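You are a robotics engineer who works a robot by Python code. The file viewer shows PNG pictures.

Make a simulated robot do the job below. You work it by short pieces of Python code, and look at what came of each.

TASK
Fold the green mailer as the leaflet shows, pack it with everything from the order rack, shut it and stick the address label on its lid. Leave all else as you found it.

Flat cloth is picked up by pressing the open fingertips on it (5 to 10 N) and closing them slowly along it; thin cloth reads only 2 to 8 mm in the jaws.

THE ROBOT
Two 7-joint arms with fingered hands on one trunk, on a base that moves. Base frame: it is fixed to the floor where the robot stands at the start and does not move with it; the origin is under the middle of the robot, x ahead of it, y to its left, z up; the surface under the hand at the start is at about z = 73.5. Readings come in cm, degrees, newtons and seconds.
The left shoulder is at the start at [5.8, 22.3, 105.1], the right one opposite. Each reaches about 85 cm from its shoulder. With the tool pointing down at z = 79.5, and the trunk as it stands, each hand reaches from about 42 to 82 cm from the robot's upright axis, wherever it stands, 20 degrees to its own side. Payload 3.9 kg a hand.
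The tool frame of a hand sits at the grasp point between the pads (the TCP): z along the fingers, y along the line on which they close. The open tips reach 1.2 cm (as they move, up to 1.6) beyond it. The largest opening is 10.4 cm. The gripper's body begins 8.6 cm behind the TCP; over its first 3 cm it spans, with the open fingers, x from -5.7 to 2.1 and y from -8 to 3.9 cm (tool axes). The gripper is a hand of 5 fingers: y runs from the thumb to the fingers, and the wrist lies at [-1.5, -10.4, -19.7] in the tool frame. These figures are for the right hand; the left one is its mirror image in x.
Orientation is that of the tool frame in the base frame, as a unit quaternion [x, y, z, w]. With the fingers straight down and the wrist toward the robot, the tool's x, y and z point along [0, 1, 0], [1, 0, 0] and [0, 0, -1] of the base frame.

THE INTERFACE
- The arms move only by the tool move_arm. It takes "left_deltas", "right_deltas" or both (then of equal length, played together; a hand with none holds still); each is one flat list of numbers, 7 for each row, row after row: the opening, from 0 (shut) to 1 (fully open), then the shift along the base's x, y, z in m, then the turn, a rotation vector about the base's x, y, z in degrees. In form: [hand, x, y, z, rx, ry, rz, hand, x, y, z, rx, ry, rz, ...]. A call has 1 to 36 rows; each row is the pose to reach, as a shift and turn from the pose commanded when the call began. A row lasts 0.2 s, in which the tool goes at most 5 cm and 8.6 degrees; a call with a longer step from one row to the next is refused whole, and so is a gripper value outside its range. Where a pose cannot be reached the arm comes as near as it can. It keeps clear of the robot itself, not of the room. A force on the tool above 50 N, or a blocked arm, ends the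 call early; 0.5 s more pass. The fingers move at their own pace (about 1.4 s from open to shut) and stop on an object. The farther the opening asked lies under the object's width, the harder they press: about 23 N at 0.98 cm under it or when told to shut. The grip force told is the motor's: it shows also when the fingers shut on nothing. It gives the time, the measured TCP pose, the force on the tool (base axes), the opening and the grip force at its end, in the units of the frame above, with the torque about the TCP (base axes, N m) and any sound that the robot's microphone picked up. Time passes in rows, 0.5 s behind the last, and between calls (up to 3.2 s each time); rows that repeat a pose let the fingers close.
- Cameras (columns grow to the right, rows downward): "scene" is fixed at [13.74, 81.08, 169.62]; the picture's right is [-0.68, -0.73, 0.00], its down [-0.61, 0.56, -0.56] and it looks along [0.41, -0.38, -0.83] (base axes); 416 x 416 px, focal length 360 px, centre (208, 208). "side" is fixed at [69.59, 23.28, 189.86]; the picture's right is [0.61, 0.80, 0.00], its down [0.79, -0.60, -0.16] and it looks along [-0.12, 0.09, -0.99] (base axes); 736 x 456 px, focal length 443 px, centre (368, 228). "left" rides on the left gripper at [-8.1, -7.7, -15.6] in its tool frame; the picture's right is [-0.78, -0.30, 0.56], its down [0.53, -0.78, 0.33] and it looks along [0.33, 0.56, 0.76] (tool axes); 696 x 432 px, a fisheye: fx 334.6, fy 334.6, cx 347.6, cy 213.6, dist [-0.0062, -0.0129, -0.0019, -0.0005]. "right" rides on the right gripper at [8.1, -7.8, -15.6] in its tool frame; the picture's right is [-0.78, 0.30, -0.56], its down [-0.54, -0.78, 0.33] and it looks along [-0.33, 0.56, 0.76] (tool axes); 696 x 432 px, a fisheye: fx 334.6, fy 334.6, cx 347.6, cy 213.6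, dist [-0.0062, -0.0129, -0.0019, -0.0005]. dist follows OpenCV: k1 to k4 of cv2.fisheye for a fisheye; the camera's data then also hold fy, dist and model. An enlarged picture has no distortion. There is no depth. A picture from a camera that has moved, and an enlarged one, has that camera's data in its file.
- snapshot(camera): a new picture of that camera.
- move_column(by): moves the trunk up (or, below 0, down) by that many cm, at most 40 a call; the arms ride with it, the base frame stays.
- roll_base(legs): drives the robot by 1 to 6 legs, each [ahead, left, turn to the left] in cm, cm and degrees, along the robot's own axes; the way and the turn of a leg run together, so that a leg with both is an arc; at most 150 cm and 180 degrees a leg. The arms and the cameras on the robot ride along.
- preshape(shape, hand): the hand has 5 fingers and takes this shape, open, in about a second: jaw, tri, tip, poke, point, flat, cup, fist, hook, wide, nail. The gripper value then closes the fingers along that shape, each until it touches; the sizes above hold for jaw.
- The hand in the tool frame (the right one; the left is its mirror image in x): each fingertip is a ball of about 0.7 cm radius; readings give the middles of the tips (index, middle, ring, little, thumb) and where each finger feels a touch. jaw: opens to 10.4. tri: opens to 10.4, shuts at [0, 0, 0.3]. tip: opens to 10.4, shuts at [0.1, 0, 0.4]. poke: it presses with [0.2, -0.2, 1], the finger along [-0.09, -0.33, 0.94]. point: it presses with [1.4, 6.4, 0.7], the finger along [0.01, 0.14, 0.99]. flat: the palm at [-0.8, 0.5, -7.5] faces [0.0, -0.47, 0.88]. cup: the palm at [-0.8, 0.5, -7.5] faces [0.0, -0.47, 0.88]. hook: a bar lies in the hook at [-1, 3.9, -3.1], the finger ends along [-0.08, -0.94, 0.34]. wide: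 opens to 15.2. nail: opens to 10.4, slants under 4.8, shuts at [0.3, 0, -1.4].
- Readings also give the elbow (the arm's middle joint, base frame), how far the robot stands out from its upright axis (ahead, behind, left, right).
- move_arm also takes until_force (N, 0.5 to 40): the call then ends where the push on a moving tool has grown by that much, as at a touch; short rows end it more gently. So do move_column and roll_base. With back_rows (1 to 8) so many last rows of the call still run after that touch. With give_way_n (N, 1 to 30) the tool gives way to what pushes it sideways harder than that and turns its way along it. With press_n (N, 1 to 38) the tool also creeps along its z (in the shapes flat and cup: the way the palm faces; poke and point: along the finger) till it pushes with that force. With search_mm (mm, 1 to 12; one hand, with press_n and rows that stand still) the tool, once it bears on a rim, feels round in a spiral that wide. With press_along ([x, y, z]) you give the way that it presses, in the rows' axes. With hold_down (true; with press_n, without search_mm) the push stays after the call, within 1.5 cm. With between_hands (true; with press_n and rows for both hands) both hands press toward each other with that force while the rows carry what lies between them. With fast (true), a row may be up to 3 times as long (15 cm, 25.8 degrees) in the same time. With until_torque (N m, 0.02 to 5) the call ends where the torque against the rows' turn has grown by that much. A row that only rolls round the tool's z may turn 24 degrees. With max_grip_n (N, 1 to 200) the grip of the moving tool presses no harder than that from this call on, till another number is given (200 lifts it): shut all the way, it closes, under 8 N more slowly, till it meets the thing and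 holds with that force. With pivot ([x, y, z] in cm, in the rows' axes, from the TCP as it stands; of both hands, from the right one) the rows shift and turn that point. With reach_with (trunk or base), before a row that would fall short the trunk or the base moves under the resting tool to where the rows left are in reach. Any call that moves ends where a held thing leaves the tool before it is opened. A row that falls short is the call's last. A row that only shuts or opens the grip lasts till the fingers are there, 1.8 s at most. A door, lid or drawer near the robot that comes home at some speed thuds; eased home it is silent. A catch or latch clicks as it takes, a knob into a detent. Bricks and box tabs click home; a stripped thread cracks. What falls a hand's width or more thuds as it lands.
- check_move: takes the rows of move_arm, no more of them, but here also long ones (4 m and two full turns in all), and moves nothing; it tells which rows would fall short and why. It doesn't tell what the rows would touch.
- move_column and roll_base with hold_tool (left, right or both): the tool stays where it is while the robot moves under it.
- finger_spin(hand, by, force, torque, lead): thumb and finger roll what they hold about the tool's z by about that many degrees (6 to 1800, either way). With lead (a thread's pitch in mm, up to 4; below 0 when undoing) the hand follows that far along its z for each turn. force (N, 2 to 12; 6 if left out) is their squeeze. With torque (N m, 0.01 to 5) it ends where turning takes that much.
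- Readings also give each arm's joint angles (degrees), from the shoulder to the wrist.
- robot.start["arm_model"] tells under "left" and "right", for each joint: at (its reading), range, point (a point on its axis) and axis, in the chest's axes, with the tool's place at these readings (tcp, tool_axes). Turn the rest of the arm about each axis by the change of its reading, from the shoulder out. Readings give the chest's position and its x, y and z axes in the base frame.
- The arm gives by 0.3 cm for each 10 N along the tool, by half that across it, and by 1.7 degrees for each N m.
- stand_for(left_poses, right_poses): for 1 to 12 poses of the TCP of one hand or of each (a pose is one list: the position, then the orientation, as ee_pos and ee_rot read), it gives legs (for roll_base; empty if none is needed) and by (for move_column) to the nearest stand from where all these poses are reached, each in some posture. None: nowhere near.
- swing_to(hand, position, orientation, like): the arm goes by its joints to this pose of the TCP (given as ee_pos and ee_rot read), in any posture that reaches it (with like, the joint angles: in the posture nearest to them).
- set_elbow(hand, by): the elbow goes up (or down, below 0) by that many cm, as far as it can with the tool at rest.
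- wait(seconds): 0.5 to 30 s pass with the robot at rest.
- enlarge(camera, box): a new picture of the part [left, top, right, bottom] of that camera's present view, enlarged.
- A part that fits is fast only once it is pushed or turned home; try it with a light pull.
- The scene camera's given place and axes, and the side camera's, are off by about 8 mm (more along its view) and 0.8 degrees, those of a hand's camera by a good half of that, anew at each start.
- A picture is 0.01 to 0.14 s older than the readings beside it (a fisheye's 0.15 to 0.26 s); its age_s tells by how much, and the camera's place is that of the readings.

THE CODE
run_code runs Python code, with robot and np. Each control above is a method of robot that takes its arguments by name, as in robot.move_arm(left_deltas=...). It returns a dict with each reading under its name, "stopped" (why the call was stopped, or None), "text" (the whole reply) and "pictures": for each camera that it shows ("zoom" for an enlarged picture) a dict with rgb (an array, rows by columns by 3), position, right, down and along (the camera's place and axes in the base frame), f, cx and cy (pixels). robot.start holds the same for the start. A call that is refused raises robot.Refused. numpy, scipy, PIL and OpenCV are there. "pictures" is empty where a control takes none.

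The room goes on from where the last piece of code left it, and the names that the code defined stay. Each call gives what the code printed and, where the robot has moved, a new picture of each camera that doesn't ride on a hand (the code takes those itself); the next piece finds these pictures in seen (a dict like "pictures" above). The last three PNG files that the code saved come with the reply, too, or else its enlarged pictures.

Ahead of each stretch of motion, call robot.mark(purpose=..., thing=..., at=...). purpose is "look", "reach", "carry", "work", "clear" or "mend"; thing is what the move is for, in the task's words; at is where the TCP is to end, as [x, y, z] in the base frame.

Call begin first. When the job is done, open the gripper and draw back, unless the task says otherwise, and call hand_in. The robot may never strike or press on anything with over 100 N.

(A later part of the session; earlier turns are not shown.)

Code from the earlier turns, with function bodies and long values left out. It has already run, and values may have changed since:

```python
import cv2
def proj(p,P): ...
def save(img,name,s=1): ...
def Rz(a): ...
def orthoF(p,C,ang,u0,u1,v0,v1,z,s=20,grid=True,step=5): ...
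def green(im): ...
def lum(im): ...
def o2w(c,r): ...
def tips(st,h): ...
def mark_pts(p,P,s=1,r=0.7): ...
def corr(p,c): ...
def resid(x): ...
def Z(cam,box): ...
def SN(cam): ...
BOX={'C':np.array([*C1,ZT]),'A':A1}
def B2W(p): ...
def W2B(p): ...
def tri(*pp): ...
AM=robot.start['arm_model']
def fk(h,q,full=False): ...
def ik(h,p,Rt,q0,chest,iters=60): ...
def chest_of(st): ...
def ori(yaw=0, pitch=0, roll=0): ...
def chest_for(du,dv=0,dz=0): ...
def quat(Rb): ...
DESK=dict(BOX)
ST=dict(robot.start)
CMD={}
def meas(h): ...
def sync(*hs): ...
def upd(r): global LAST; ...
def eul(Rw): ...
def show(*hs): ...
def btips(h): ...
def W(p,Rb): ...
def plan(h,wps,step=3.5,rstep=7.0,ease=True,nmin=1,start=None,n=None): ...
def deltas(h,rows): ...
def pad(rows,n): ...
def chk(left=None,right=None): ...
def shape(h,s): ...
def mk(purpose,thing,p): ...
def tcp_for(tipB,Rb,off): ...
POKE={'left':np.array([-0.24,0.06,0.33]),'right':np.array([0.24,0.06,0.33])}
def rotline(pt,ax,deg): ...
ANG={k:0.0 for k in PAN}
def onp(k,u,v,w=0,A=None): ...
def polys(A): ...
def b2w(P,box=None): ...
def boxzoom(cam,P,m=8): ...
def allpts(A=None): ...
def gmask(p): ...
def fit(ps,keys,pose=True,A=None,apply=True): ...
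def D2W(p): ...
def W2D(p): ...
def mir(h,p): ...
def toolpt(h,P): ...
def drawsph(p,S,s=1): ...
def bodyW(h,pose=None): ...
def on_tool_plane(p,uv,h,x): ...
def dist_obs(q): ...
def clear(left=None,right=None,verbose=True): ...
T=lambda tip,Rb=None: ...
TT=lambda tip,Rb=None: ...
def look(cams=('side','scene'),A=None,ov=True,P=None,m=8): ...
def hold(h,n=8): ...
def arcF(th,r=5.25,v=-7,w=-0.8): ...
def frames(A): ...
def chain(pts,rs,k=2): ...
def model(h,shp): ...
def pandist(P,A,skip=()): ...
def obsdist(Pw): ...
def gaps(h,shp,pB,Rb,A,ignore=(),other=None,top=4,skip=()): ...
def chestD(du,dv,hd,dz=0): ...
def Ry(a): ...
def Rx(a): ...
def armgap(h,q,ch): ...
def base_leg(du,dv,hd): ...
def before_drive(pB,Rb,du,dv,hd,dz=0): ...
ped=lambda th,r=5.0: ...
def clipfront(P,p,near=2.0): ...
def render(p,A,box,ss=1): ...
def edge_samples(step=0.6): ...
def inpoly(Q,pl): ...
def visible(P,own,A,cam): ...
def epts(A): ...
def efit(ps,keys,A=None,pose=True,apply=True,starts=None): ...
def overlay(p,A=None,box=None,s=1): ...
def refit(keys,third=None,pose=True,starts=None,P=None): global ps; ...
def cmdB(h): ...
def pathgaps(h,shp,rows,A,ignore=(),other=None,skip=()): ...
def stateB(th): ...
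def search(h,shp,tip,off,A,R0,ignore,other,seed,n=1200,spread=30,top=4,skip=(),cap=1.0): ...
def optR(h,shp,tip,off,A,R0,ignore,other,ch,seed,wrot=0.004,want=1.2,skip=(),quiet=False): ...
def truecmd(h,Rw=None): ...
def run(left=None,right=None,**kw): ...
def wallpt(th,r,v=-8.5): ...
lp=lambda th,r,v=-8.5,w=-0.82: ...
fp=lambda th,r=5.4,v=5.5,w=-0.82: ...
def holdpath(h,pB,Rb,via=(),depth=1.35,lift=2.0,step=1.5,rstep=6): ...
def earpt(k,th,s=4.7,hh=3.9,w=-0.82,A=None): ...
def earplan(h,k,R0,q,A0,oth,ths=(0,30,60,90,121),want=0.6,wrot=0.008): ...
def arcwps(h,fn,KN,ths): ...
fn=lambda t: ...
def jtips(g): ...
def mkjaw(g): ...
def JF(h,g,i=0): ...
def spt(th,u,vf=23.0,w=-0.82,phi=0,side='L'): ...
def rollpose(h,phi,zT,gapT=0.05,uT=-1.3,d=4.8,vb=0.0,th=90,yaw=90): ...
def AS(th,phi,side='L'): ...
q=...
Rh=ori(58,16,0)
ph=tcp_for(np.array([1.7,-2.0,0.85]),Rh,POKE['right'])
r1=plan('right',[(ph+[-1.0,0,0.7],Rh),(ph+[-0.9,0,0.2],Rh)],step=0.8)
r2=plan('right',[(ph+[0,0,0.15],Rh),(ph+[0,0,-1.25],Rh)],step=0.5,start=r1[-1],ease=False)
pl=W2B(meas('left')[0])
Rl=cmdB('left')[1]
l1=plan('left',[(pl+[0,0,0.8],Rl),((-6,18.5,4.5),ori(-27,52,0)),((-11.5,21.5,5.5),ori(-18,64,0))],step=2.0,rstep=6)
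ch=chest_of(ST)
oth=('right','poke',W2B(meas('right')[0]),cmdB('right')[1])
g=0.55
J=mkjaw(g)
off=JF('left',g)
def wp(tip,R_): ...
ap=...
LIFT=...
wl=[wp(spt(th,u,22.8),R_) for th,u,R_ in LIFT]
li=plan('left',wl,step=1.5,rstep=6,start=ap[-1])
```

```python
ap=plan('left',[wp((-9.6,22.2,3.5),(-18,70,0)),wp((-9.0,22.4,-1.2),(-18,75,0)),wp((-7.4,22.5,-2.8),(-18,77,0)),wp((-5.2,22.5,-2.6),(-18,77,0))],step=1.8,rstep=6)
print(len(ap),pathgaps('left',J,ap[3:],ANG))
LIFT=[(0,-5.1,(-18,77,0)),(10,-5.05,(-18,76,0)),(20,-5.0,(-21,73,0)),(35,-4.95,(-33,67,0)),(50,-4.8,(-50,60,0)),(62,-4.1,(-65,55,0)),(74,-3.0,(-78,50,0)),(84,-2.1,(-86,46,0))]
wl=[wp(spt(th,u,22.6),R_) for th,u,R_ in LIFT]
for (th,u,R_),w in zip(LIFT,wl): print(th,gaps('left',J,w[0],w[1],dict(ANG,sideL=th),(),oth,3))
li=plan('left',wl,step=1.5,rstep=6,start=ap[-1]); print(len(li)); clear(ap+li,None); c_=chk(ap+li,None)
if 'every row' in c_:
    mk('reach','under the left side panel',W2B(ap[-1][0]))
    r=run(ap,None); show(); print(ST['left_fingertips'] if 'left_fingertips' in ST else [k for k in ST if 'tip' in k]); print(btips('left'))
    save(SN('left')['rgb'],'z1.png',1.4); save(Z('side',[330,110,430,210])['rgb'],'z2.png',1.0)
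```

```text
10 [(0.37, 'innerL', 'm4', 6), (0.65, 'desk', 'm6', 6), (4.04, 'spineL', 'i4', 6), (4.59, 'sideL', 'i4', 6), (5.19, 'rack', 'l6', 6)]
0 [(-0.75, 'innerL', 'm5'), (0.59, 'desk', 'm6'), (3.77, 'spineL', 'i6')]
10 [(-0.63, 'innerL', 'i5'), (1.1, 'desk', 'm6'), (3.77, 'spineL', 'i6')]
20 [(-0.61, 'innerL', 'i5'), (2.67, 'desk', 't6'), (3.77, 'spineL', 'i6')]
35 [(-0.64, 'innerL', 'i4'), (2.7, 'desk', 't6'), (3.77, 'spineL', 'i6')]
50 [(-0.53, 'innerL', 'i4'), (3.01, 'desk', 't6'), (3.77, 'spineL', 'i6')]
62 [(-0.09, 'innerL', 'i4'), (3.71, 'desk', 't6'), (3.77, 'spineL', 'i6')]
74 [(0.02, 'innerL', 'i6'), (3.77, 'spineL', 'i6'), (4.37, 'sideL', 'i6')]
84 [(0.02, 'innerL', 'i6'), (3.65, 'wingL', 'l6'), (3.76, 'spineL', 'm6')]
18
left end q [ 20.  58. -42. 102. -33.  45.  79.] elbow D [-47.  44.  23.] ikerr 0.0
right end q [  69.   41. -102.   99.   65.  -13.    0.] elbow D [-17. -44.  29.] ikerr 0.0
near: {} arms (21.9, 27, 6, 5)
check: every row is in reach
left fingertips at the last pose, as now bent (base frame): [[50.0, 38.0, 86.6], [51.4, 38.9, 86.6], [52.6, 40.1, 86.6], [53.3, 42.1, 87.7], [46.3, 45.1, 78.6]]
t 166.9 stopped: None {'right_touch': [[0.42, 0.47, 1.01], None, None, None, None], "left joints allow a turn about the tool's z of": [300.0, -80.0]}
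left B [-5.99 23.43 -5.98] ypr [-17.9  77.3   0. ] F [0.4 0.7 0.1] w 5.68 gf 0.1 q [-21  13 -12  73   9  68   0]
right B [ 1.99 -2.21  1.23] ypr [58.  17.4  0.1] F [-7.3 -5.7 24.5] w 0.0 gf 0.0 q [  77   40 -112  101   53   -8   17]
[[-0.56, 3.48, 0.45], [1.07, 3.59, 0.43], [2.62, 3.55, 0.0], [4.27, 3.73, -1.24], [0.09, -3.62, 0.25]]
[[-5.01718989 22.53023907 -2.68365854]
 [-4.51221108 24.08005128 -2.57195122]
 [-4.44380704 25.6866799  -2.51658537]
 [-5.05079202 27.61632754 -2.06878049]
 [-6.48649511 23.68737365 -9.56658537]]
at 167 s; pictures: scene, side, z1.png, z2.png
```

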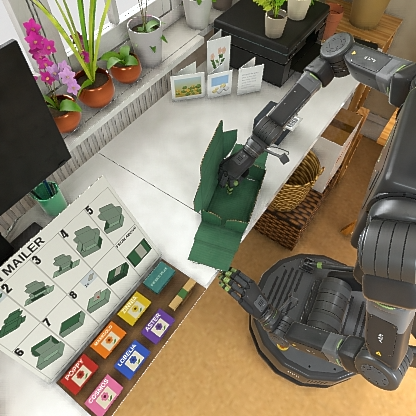

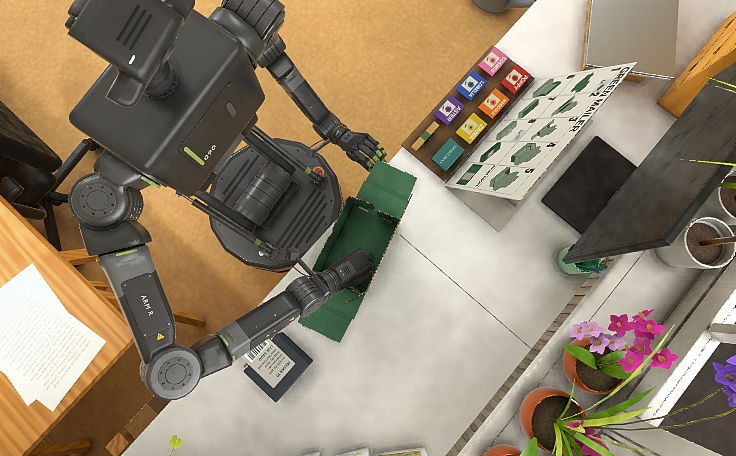

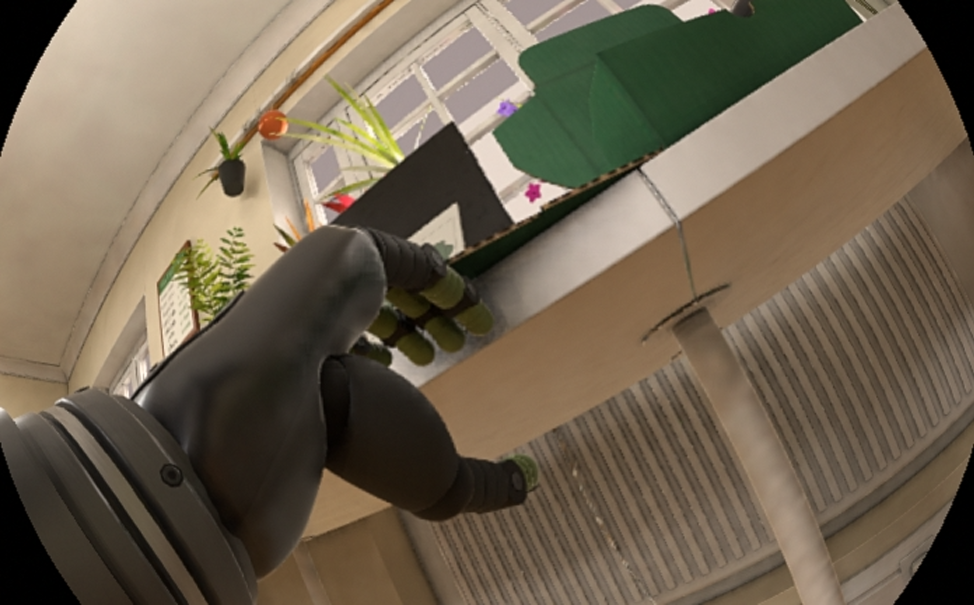

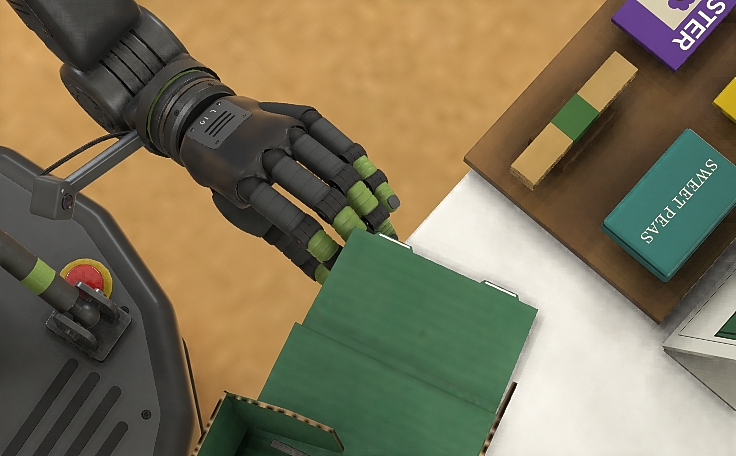

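```python
p_=Z('side',[355,140,405,190]); im=p_['rgb'].copy()
T=b2w(btips('left'))
for x in T[:4]:
    uv=proj(p_,x[None])[0]; rr=0.7*p_['f']/((x-p_['position'])@p_['along']); cv2.circle(im,(int(uv[0]),int(uv[1])),int(rr),(255,0,0),1)
names,C,Rr=model('left',J); pm,Rm=meas('left')
for n,c_,r_ in zip(names,C,Rr):
    if n[0] in 'im' and n[1] in '012345':
        x=pm+Rm@c_; uv=proj(p_,x[None])[0]; cv2.circle(im,(int(uv[0]),int(uv[1])),int(r_*p_['f']/((x-p_['position'])@p_['along'])),(255,255,0),1)
for v in np.arange(18.1,24.5,0.5):
    uv=proj(p_,b2w(np.array([[-6.38+(v-18.1)*0.049,v,0.2]])))[0]; cv2.circle(im,(int(uv[0]),int(uv[1])),2,(0,0,255),-1)
save(im,'z1.png',1.5)
p_=SN('left'); im=cv2.resize(p_['rgb'],None,fx=2,fy=2,interpolation=cv2.INTER_CUBIC)
for n,c_,r_ in zip(names,C,Rr):
    if n[0] in 'it' :
        x=pm+Rm@c_; uv=proj(p_,x[None])[0]*2; cv2.circle(im,(int(uv[0]),int(uv[1])),int(2*r_*p_['f']/np.linalg.norm(x-p_['position'])),(255,255,0),1)
save(im[200:800,300:1000],'z2.png',1.3)
```

```text
at 167 s; pictures: z1.png, z2.png
```

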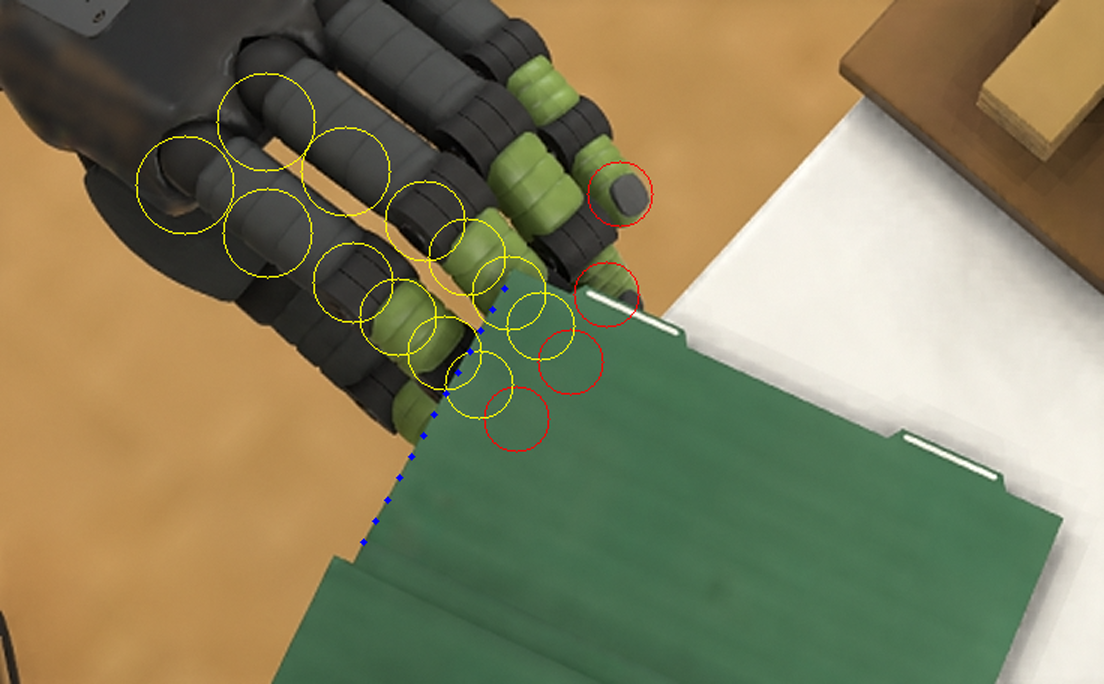

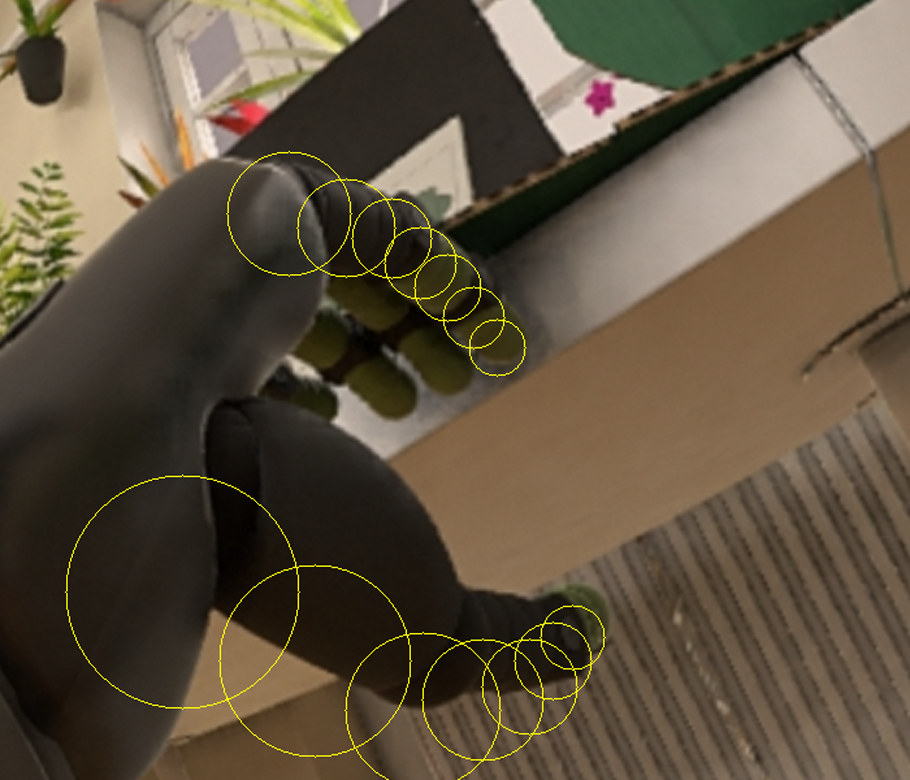

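```python
mk('work','raise the left side wall',W2B(li[-1][0]))
r=run(li,None); show(); print(btips('left').round(1))
ANG.update(sideL=78,spineL=6,innerL=6)
refit(['sideL','spineL','innerL','back','earFL'],starts=[{},dict(sideL=70,spineL=14,innerL=14),dict(sideL=84,spineL=0,innerL=0)])
save(SN('left')['rgb'],'z3.png',1.4)
```

```text
t 171.1 stopped: None {'left_touch': [[-1.03, 3.91, 1.26], None, None, None, None], 'right_touch': [[0.57, 0.51, 1.15], None, None, [-5.25, 2.01, -4.37], None], "left joints allow a turn about the tool's z of": [250.0, -200.0]}
left B [-1.65 15.68  9.51] ypr [-85.8  46.1  -0.2] F [-0.   0.1 -0.3] w 5.72 gf 0.2 q [ 29  63 -55 103 -21  42  70]
right B [ 2.11 -2.15  1.15] ypr [58.3 17.3  0.1] F [-6.2 -5.  23.1] w 0.0 gf 0.0 q [  76   41 -111  102   52   -8   17]
[[-2.  12.9 11.8]
 [-0.4 13.  11.8]
 [ 1.2 13.4 12.1]
 [ 2.7 14.3 13. ]
 [-1.7 18.   6.7]]
efit 0.112 box in desk frame [-7.6  -1.09  0.  ] 16.0 {'sideL': 81, 'spineL': 10, 'innerL': 2, 'back': 90, 'earFL': 89}
at 171 s; pictures: scene, side, z1.png, z2.png, z3.png
```

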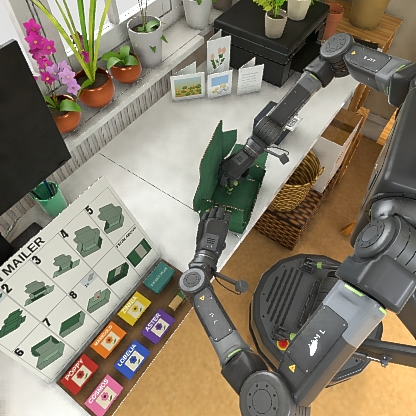

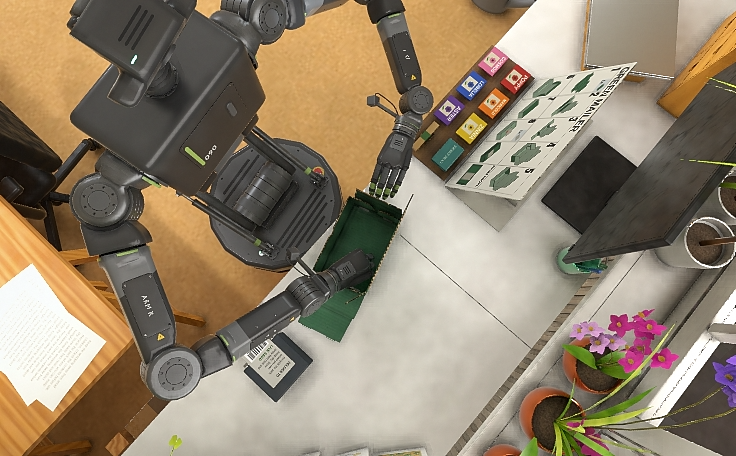

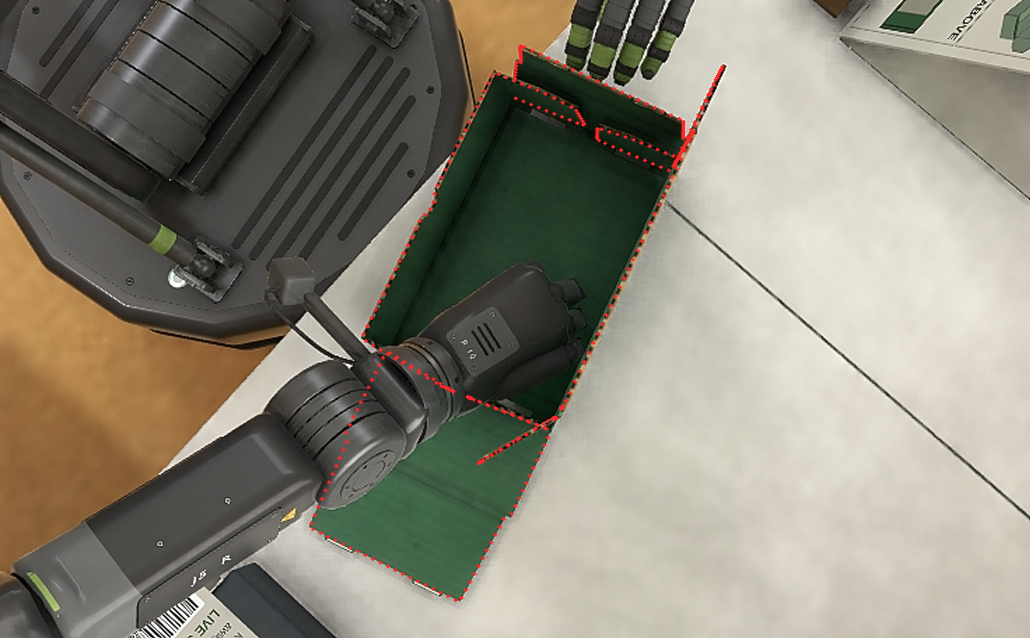

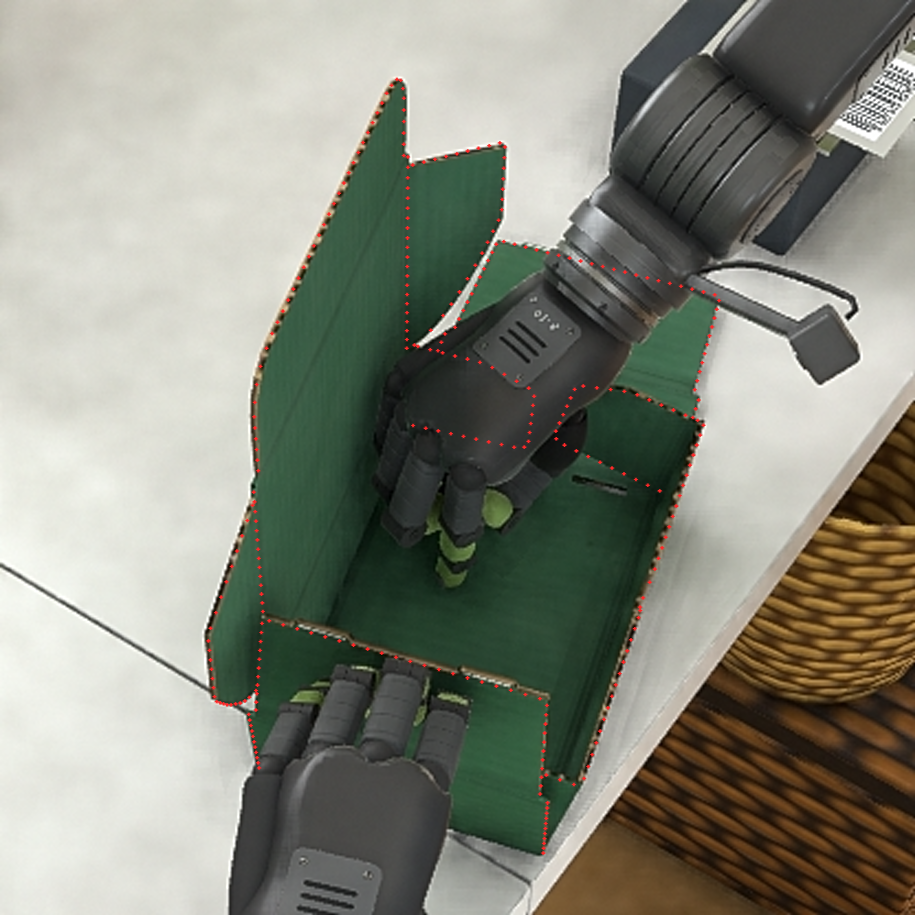

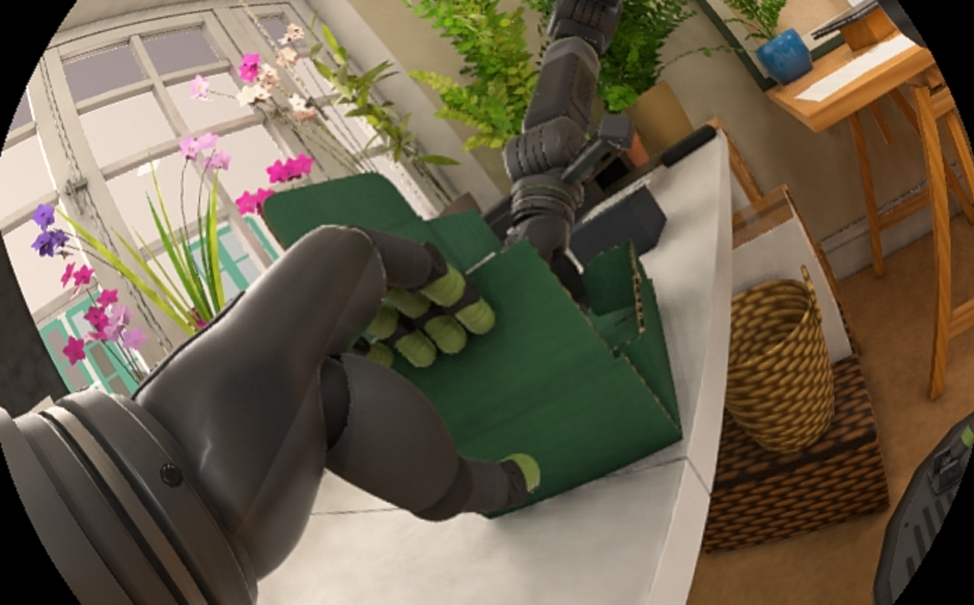

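```python
ANG.update(back=89.5)
RW=[]
for phi,zT,gp in ((0,7.0,5.2),(20,6.6,3.6),(45,6.0,2.0),(70,5.2,0.8),(90,4.5,0.25),(115,3.9,0.05)):
    pB,Rb,g_,pt=rollpose('left',phi,zT,gp,d=4.7); RW.append((pB,Rb,min(g_,0.57) if phi<80 else g_))
a=plan('left',RW,step=0.9,rstep=4.5); print(len(a),[round(x[2],2) for x in a]); clear(a,None)
if 'every row' in chk(a,None):
    mk('work','roll the left inner panel over',W2B(a[-1][0]))
    r=run(a,None); show(); print(btips('left').round(1))
    ANG.update(sideL=90,spineL=58,innerL=58)
    refit(['sideL','spineL','innerL','back'],starts=[{},dict(spineL=85,innerL=30),dict(spineL=30,innerL=85)])
    save(SN('left')['rgb'],'z3.png',1.4)
```

```text
14 [0.55, 0.55, 0.56, 0.57, 0.57, 0.57, 0.57, 0.57, 0.57, 0.55, 0.52, 0.5, 0.47, 0.46]
left end q [ 67.  52. -93. 106. -65.  27. 121.] elbow D [-34.  44.  30.] ikerr 0.0
right end q [  73.   40. -107.  100.   58.  -11.    9.] elbow D [-16. -44.  30.] ikerr 0.0
near: {} arms (11.1, 13, 6, 5)
check: every row is in reach
left fingertips at the last pose, as now bent (base frame): [[53.0, 32.7, 79.5], [54.5, 33.5, 79.5], [55.8, 34.4, 79.8], [57.2, 35.3, 81.0], [50.4, 39.1, 77.2]]
t 174.3 stopped: None {'left_touch': [[-0.61, 2.87, 0.95], [1.12, 3.26, 1.18], None, None, [0.04, -2.6, 0.47]], 'right_touch': [[0.49, 0.46, 1.14], None, None, None, None], "left joints allow a turn about the tool's z of": [270.0, -10.0]}
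left B [-1.26  8.97  5.41] ypr [-89.4  19.3   0.2] F [-0.2  3.9  5.1] w 5.03 gf 5.1 q [ 68  53 -94 107 -65  26 122]
right B [ 1.98 -2.27  1.15] ypr [58.2 17.3  0. ] F [-6.3 -5.3 24.8] w 0.0 gf 0.2 q [  77   41 -111  102   52   -8   17]
[[-1.8  5.8  6.1]
 [-0.1  5.7  6.1]
 [ 1.5  6.2  6.4]
 [ 3.1  6.4  7.6]
 [-1.3 11.9  4.1]]
efit 0.141 box in desk frame [-7.48 -1.06  0.  ] 15.8 {'sideL': 90, 'spineL': 110, 'innerL': -9, 'back': 91}
at 174 s; pictures: scene, side, z1.png, z2.png, z3.png
```

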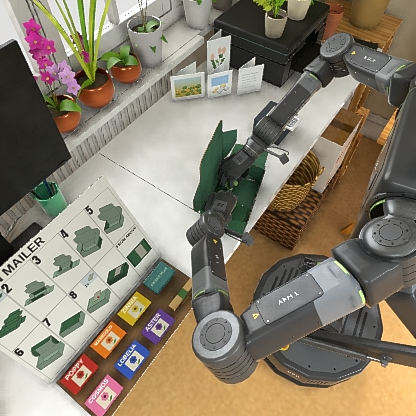

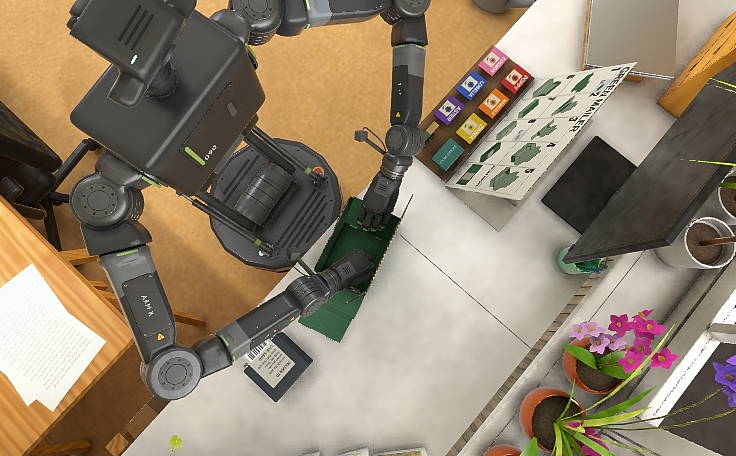

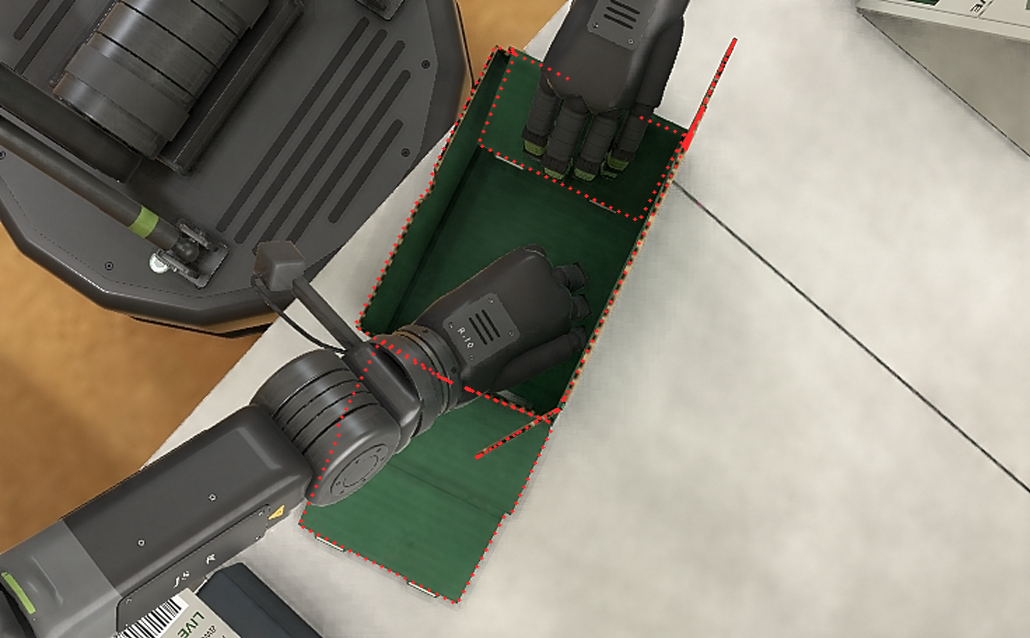

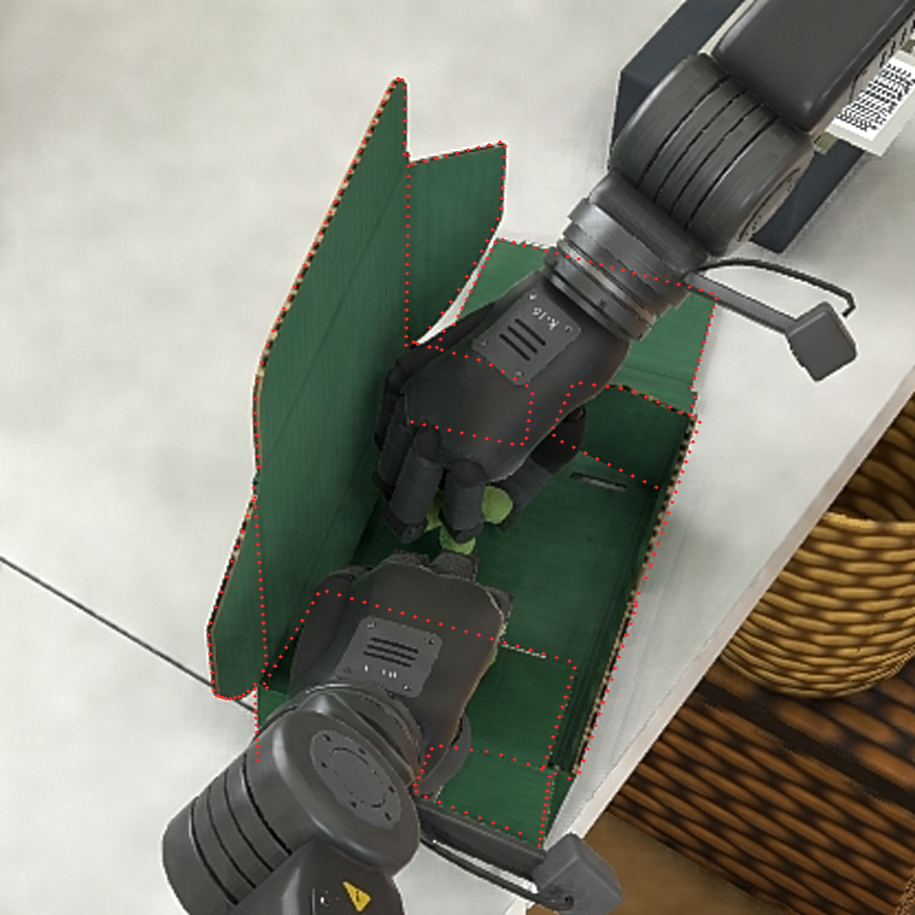

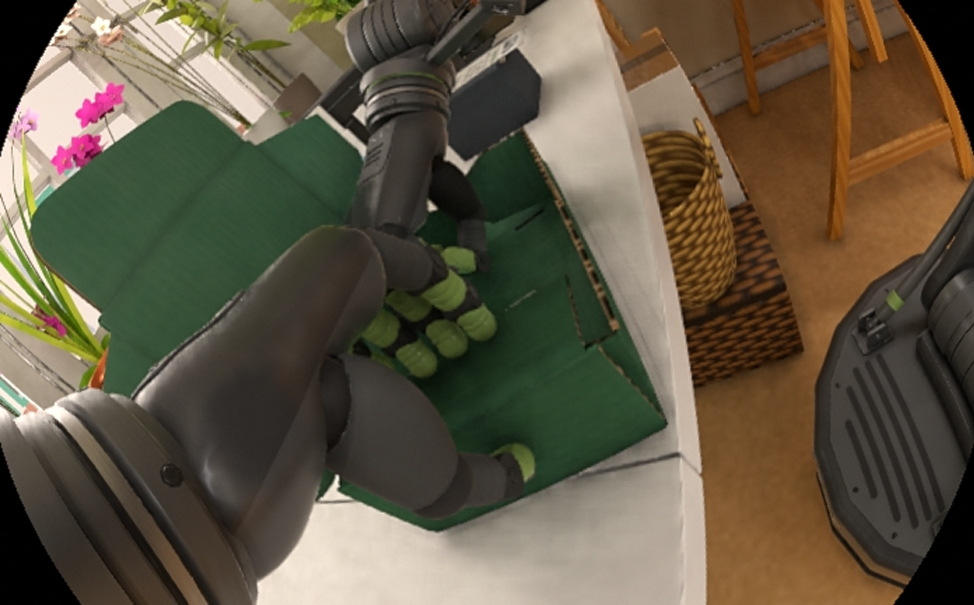

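```python
BOX.update(C=D2W(np.array([-7.6,-1.1,0])),A=DESK['A']+16.0)
RW=[]
for phi,zT in ((130,3.6),(145,3.2),(160,2.8),(170,2.55),(180,2.35)):
    pB,Rb,g_,pt=rollpose('left',phi,zT,0.0,d=4.6,vb=0.05); RW.append((pB,Rb,g_)); print(pB.round(2),round(pt),round(g_,2))
RW[-1]=(RW[-1][0],RW[-1][1],0.04)
a=plan('left',RW,step=0.6,rstep=3.5); a=a+[(a[-1][0],a[-1][1],0.0)]*2; print(len(a),[round(x[2],2) for x in a]); clear(a,None)
if 'every row' in chk(a,None):
    mk('work','lock the left inner panel in its slots',W2B(a[-1][0]))
    r=run(a,None); show(); print(r['text'][:1500]); print(btips('left').round(1))
    ANG.update(sideL=90,spineL=90,innerL=90)
    refit(['front','back','lid'])
    save(SN('right')['rgb'],'z3.png',1.4)
```

```text
[-1.3   9.03  4.46] 13 0.38
[-1.3   9.36  3.75] 7 0.31
[-1.3   9.8   3.14] 2 0.21
[-1.3  10.16  2.82] 0 0.14
[-1.3  10.54  2.59] -2 0.07
10 [0.44, 0.41, 0.37, 0.32, 0.26, 0.19, 0.1, 0.04, 0.0, 0.0]
left end q [  78.   45. -103.  107.  -94.   38.  156.] elbow D [-29.  42.  33.] ikerr 0.0
right end q [  74.   40. -109.  100.   57.  -10.   12.] elbow D [-16. -43.  31.] ikerr 0.0
near: {} arms (8.9, 6, 6, 5)
check: every row is in reach
left fingertips at the last pose, as now bent (base frame): [[52.0, 34.6, 75.5], [53.6, 35.3, 75.5], [55.0, 36.3, 76.0], [56.4, 36.8, 77.1], [49.6, 40.6, 75.9]]
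t 177.0 stopped: None {'left_mean force': [2.52, -3.89, 6.42], 'left_touch': [[-0.63, 2.0, 0.55], [1.14, 1.83, 0.63], [2.8, 1.77, 0.32], None, [-0.1, -1.1, 0.18]], 'right_mean force': [-3.5, -7.3, 23.44], 'right_touch': [[0.45, 0.73, 1.15], None, None, None, None], "left joints allow a turn about the tool's z of": [340.0, 0.0]}
left B [-1.28 10.15  2.84] ypr [-89.9  -1.9   0.8] F [ 0.4 -3.6  5.8] w 3.38 gf 5.5 q [  85   44 -111  109  -93   33  158]
right B [ 1.96 -2.28  1.13] ypr [58.5 17.4  0.2] F [-5.7 -4.7 23.5] w 0.0 gf 0.0 q [  77   41 -111  102   52   -8   18]
time_s: 177.0
left_ee_pos: [51.27, 37.38, 76.34]
left_ee_rot: [0.972, 0.235, 0.003, -0.018]
left_wrist_force: [2.0, -3.0, 5.8]
left_mean force: [2.52, -3.89, 6.42]
left_ft_torque: [-0.1, -0.1, -0.06]
left_width: 3.38
left_grasp_force: 5.5
left_shape: jaw
left_fingertips: [[-0.58, 2.47, 0.39], [1.11, 2.39, 0.34], [2.75, 2.31, -0.01], [4.22, 2.3, -1.25], [-0.1, -1.9, 0.2]]
left_touch: [[-0.63, 2.0, 0.55], [1.14, 1.83, 0.63], [2.8, 1.77, 0.32], -, [-0.1, -1.1, 0.18]]
left_joint angles: [85.1, 43.8, -111.0, 108.6, -93.2, 32.9, 158.3]
left_elbow: [29.11, 66.86, 108.88]
right_ee_pos: [59.81, 27.78, 74.63]
right_ee_rot: [0.039, 0.988, 0.151, 0.004]
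right_wrist_force: [-2.9, -6.8, 23.5]
right_mean force: [-3.5, -7.3, 23.44]
right_ft_torque: [0.19, 0.09, 0.08]
right_width: 0.0
right_grasp_force: 0.0
right_shape: poke
right_fingertips: [[0.24, 0.25, 0.4], [-0.83, -0.48, -4.72], [-2.56, -0.68, -5.53], [-3.66, -0.88, -6.21], [0.68, -0.39, -4.09]]
right_touch: [[0.45, 0.73, 1.15], -, -, -, -]
right_joint angles: [76.7, 40.9, -111.1, 101.9, 52.5, -8.1, 17.5]
right_elbow: [57.36, -14.31, 105.14]
left joints allow a turn about the tool's z of: [340.0, 0.0]
trunk travel left (down, up): [-25.4, 13.7]
robot x, y, heading: [17.35, 16.7, 19.4]
stands out: [49.3, 39.4, 50.9, 50.0]
chest position: [16.39, 15.93, 113.78]
chest axes: [[0.9412, 0.3307, -0.0686], [-0.3314, 0.9435, 0.0012], [0.0651, 0.0216, 0.9976]]
[[-1.8  7.7  2.4]
 [-0.2  7.8  2.4]
 [ 1.5  7.9  2.8]
 [ 2.9  7.8  4.1]
 [-1.4 12.1  2.7]]
efit 0.134 box in desk frame [-7.48 -0.92  0.  ] 15.9 {'front': 81, 'back': 91, 'lid': -1}
at 177 s; pictures: scene, side, z1.png, z2.png, z3.png
```

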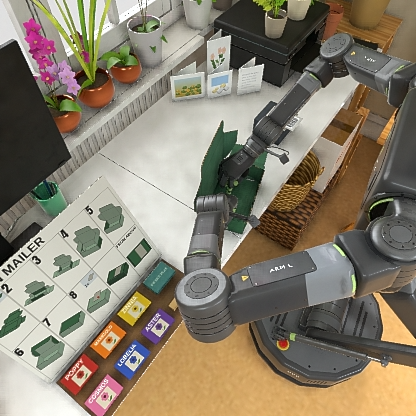

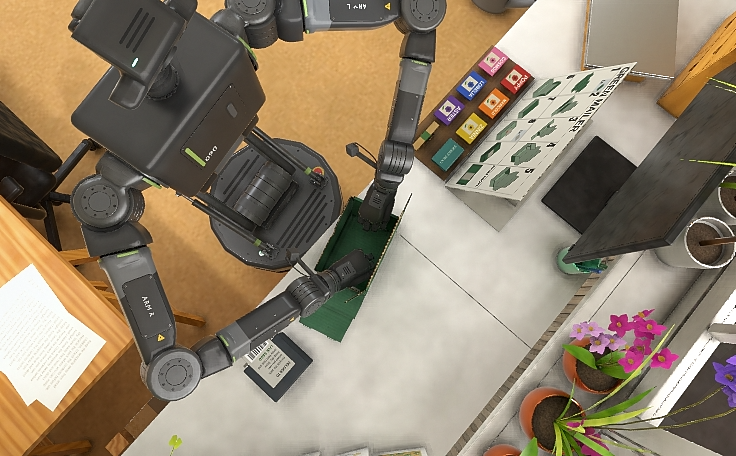

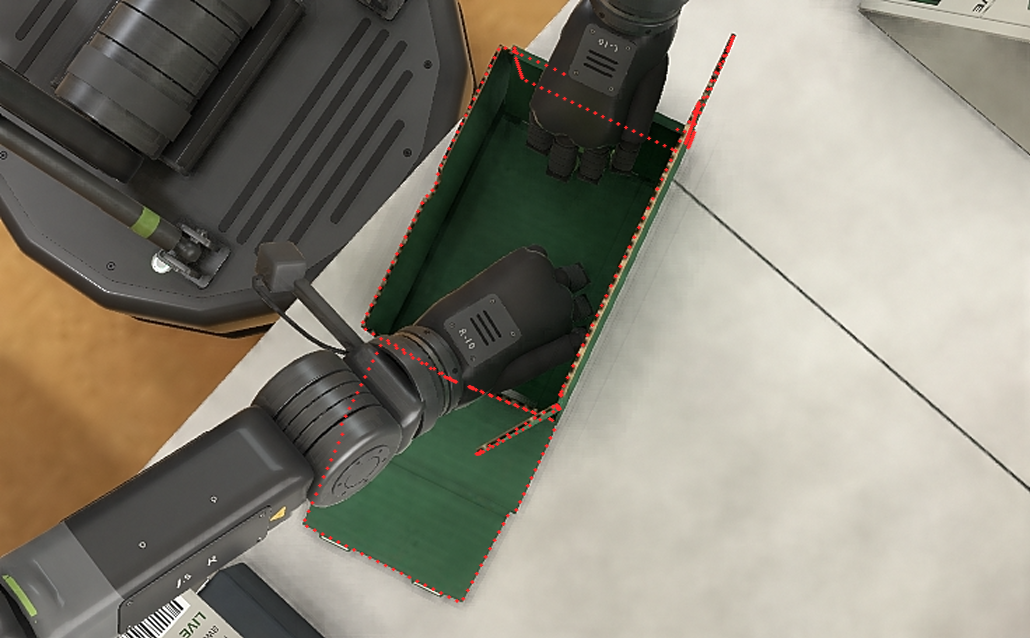

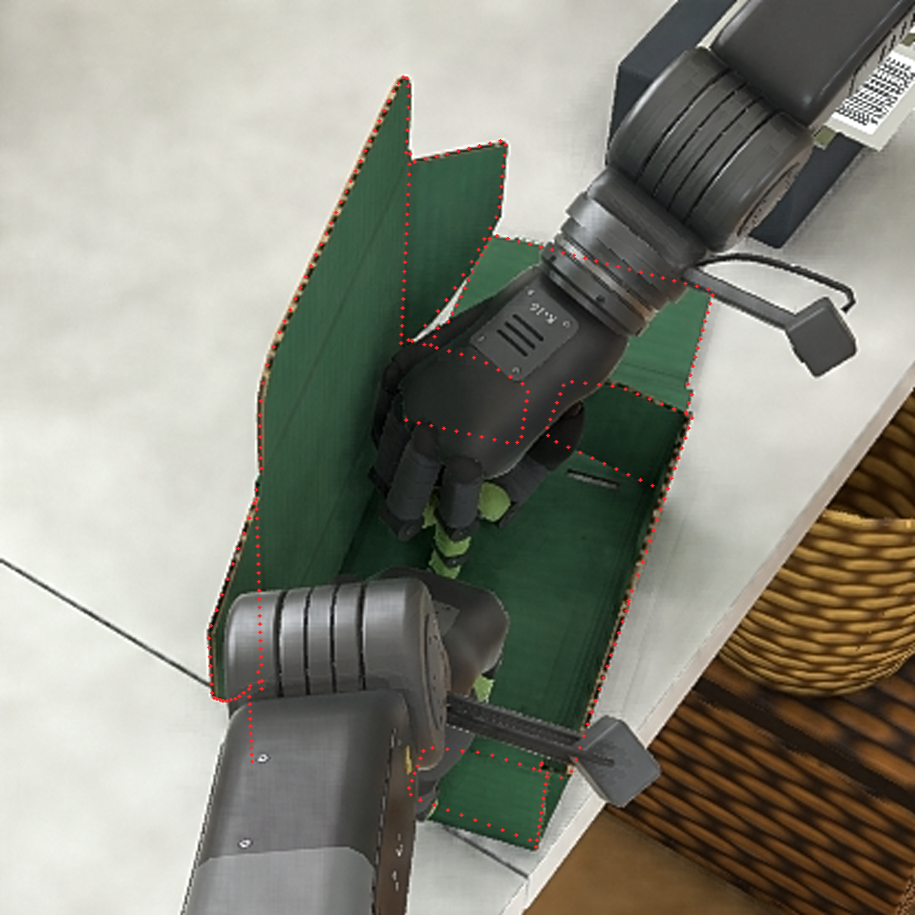

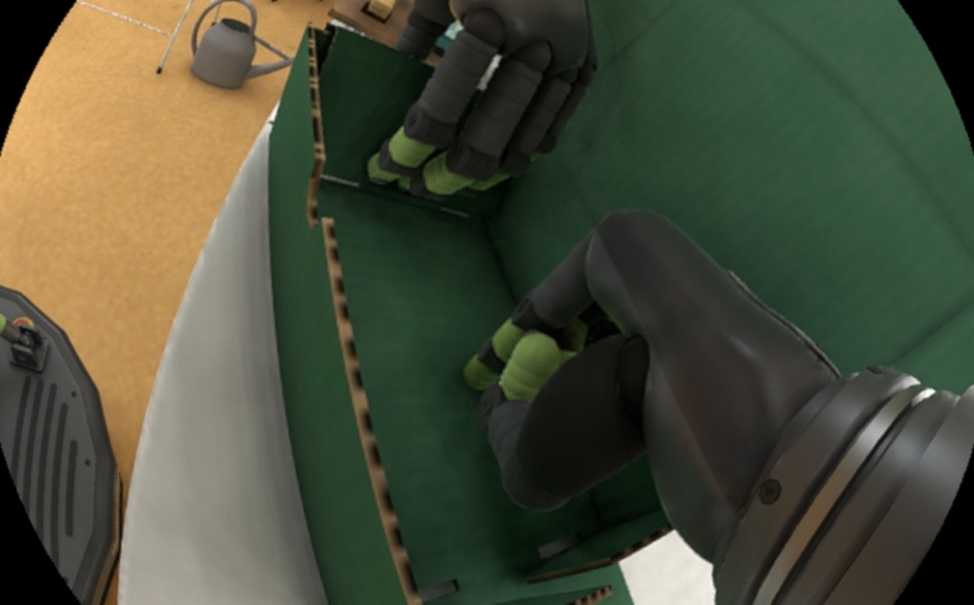

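```python
BOX.update(C=D2W(np.array([-7.55,-1.0,0])),A=DESK['A']+16.0)
print(cmdB('left')[0])
a=[(*CMD['left'],0.0)]*5
mk('work','lock the left inner panel in its slots',cmdB('left')[0])
r=run(a,None,max_grip_n=16); show(); print([l for l in r['text'].split('\n') if 'ound' in l or 'click' in l], {k:v for k,v in r.items() if 'ound' in k}); print(btips('left').round(2))
save(Z('right',[200,0,440,180])['rgb'],'z1.png',1.3); save(Z('side',[345,180,415,250])['rgb'],'z2.png',1.3); save(SN('left')['rgb'],'z3.png',1.4)
```

```text
[-1.37562682 10.45431432  2.59428064]
t 178.1 stopped: None {'left_mean force': [2.41, -3.27, 6.05], 'left_touch': [[-0.62, 1.96, 0.54], [1.14, 1.92, 0.58], [2.72, 1.82, 0.3], None, [-0.08, -1.11, 0.09]], 'right_mean force': [-3.53, -7.14, 23.37], 'right_touch': [[0.38, 0.7, 1.07], None, None, None, None], "left joints allow a turn about the tool's z of": [340.0, 0.0]}
left B [-1.36 10.09  2.83] ypr [-89.9  -1.9   0.8] F [ 0.4 -4.   5.5] w 3.38 gf 4.9 q [  85   44 -111  109  -93   33  158]
right B [ 1.88 -2.36  1.13] ypr [58.5 17.4  0.2] F [-5.8 -4.7 23.4] w 0.0 gf 0.1 q [  77   41 -111  102   52   -8   18]
[] {}
[[-1.93  7.63  2.35]
 [-0.24  7.71  2.43]
 [ 1.4   7.78  2.8 ]
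 [ 2.85  7.75  4.06]
 [-1.46 11.99  2.69]]
at 178 s; pictures: scene, side, z1.png, z2.png, z3.png
```

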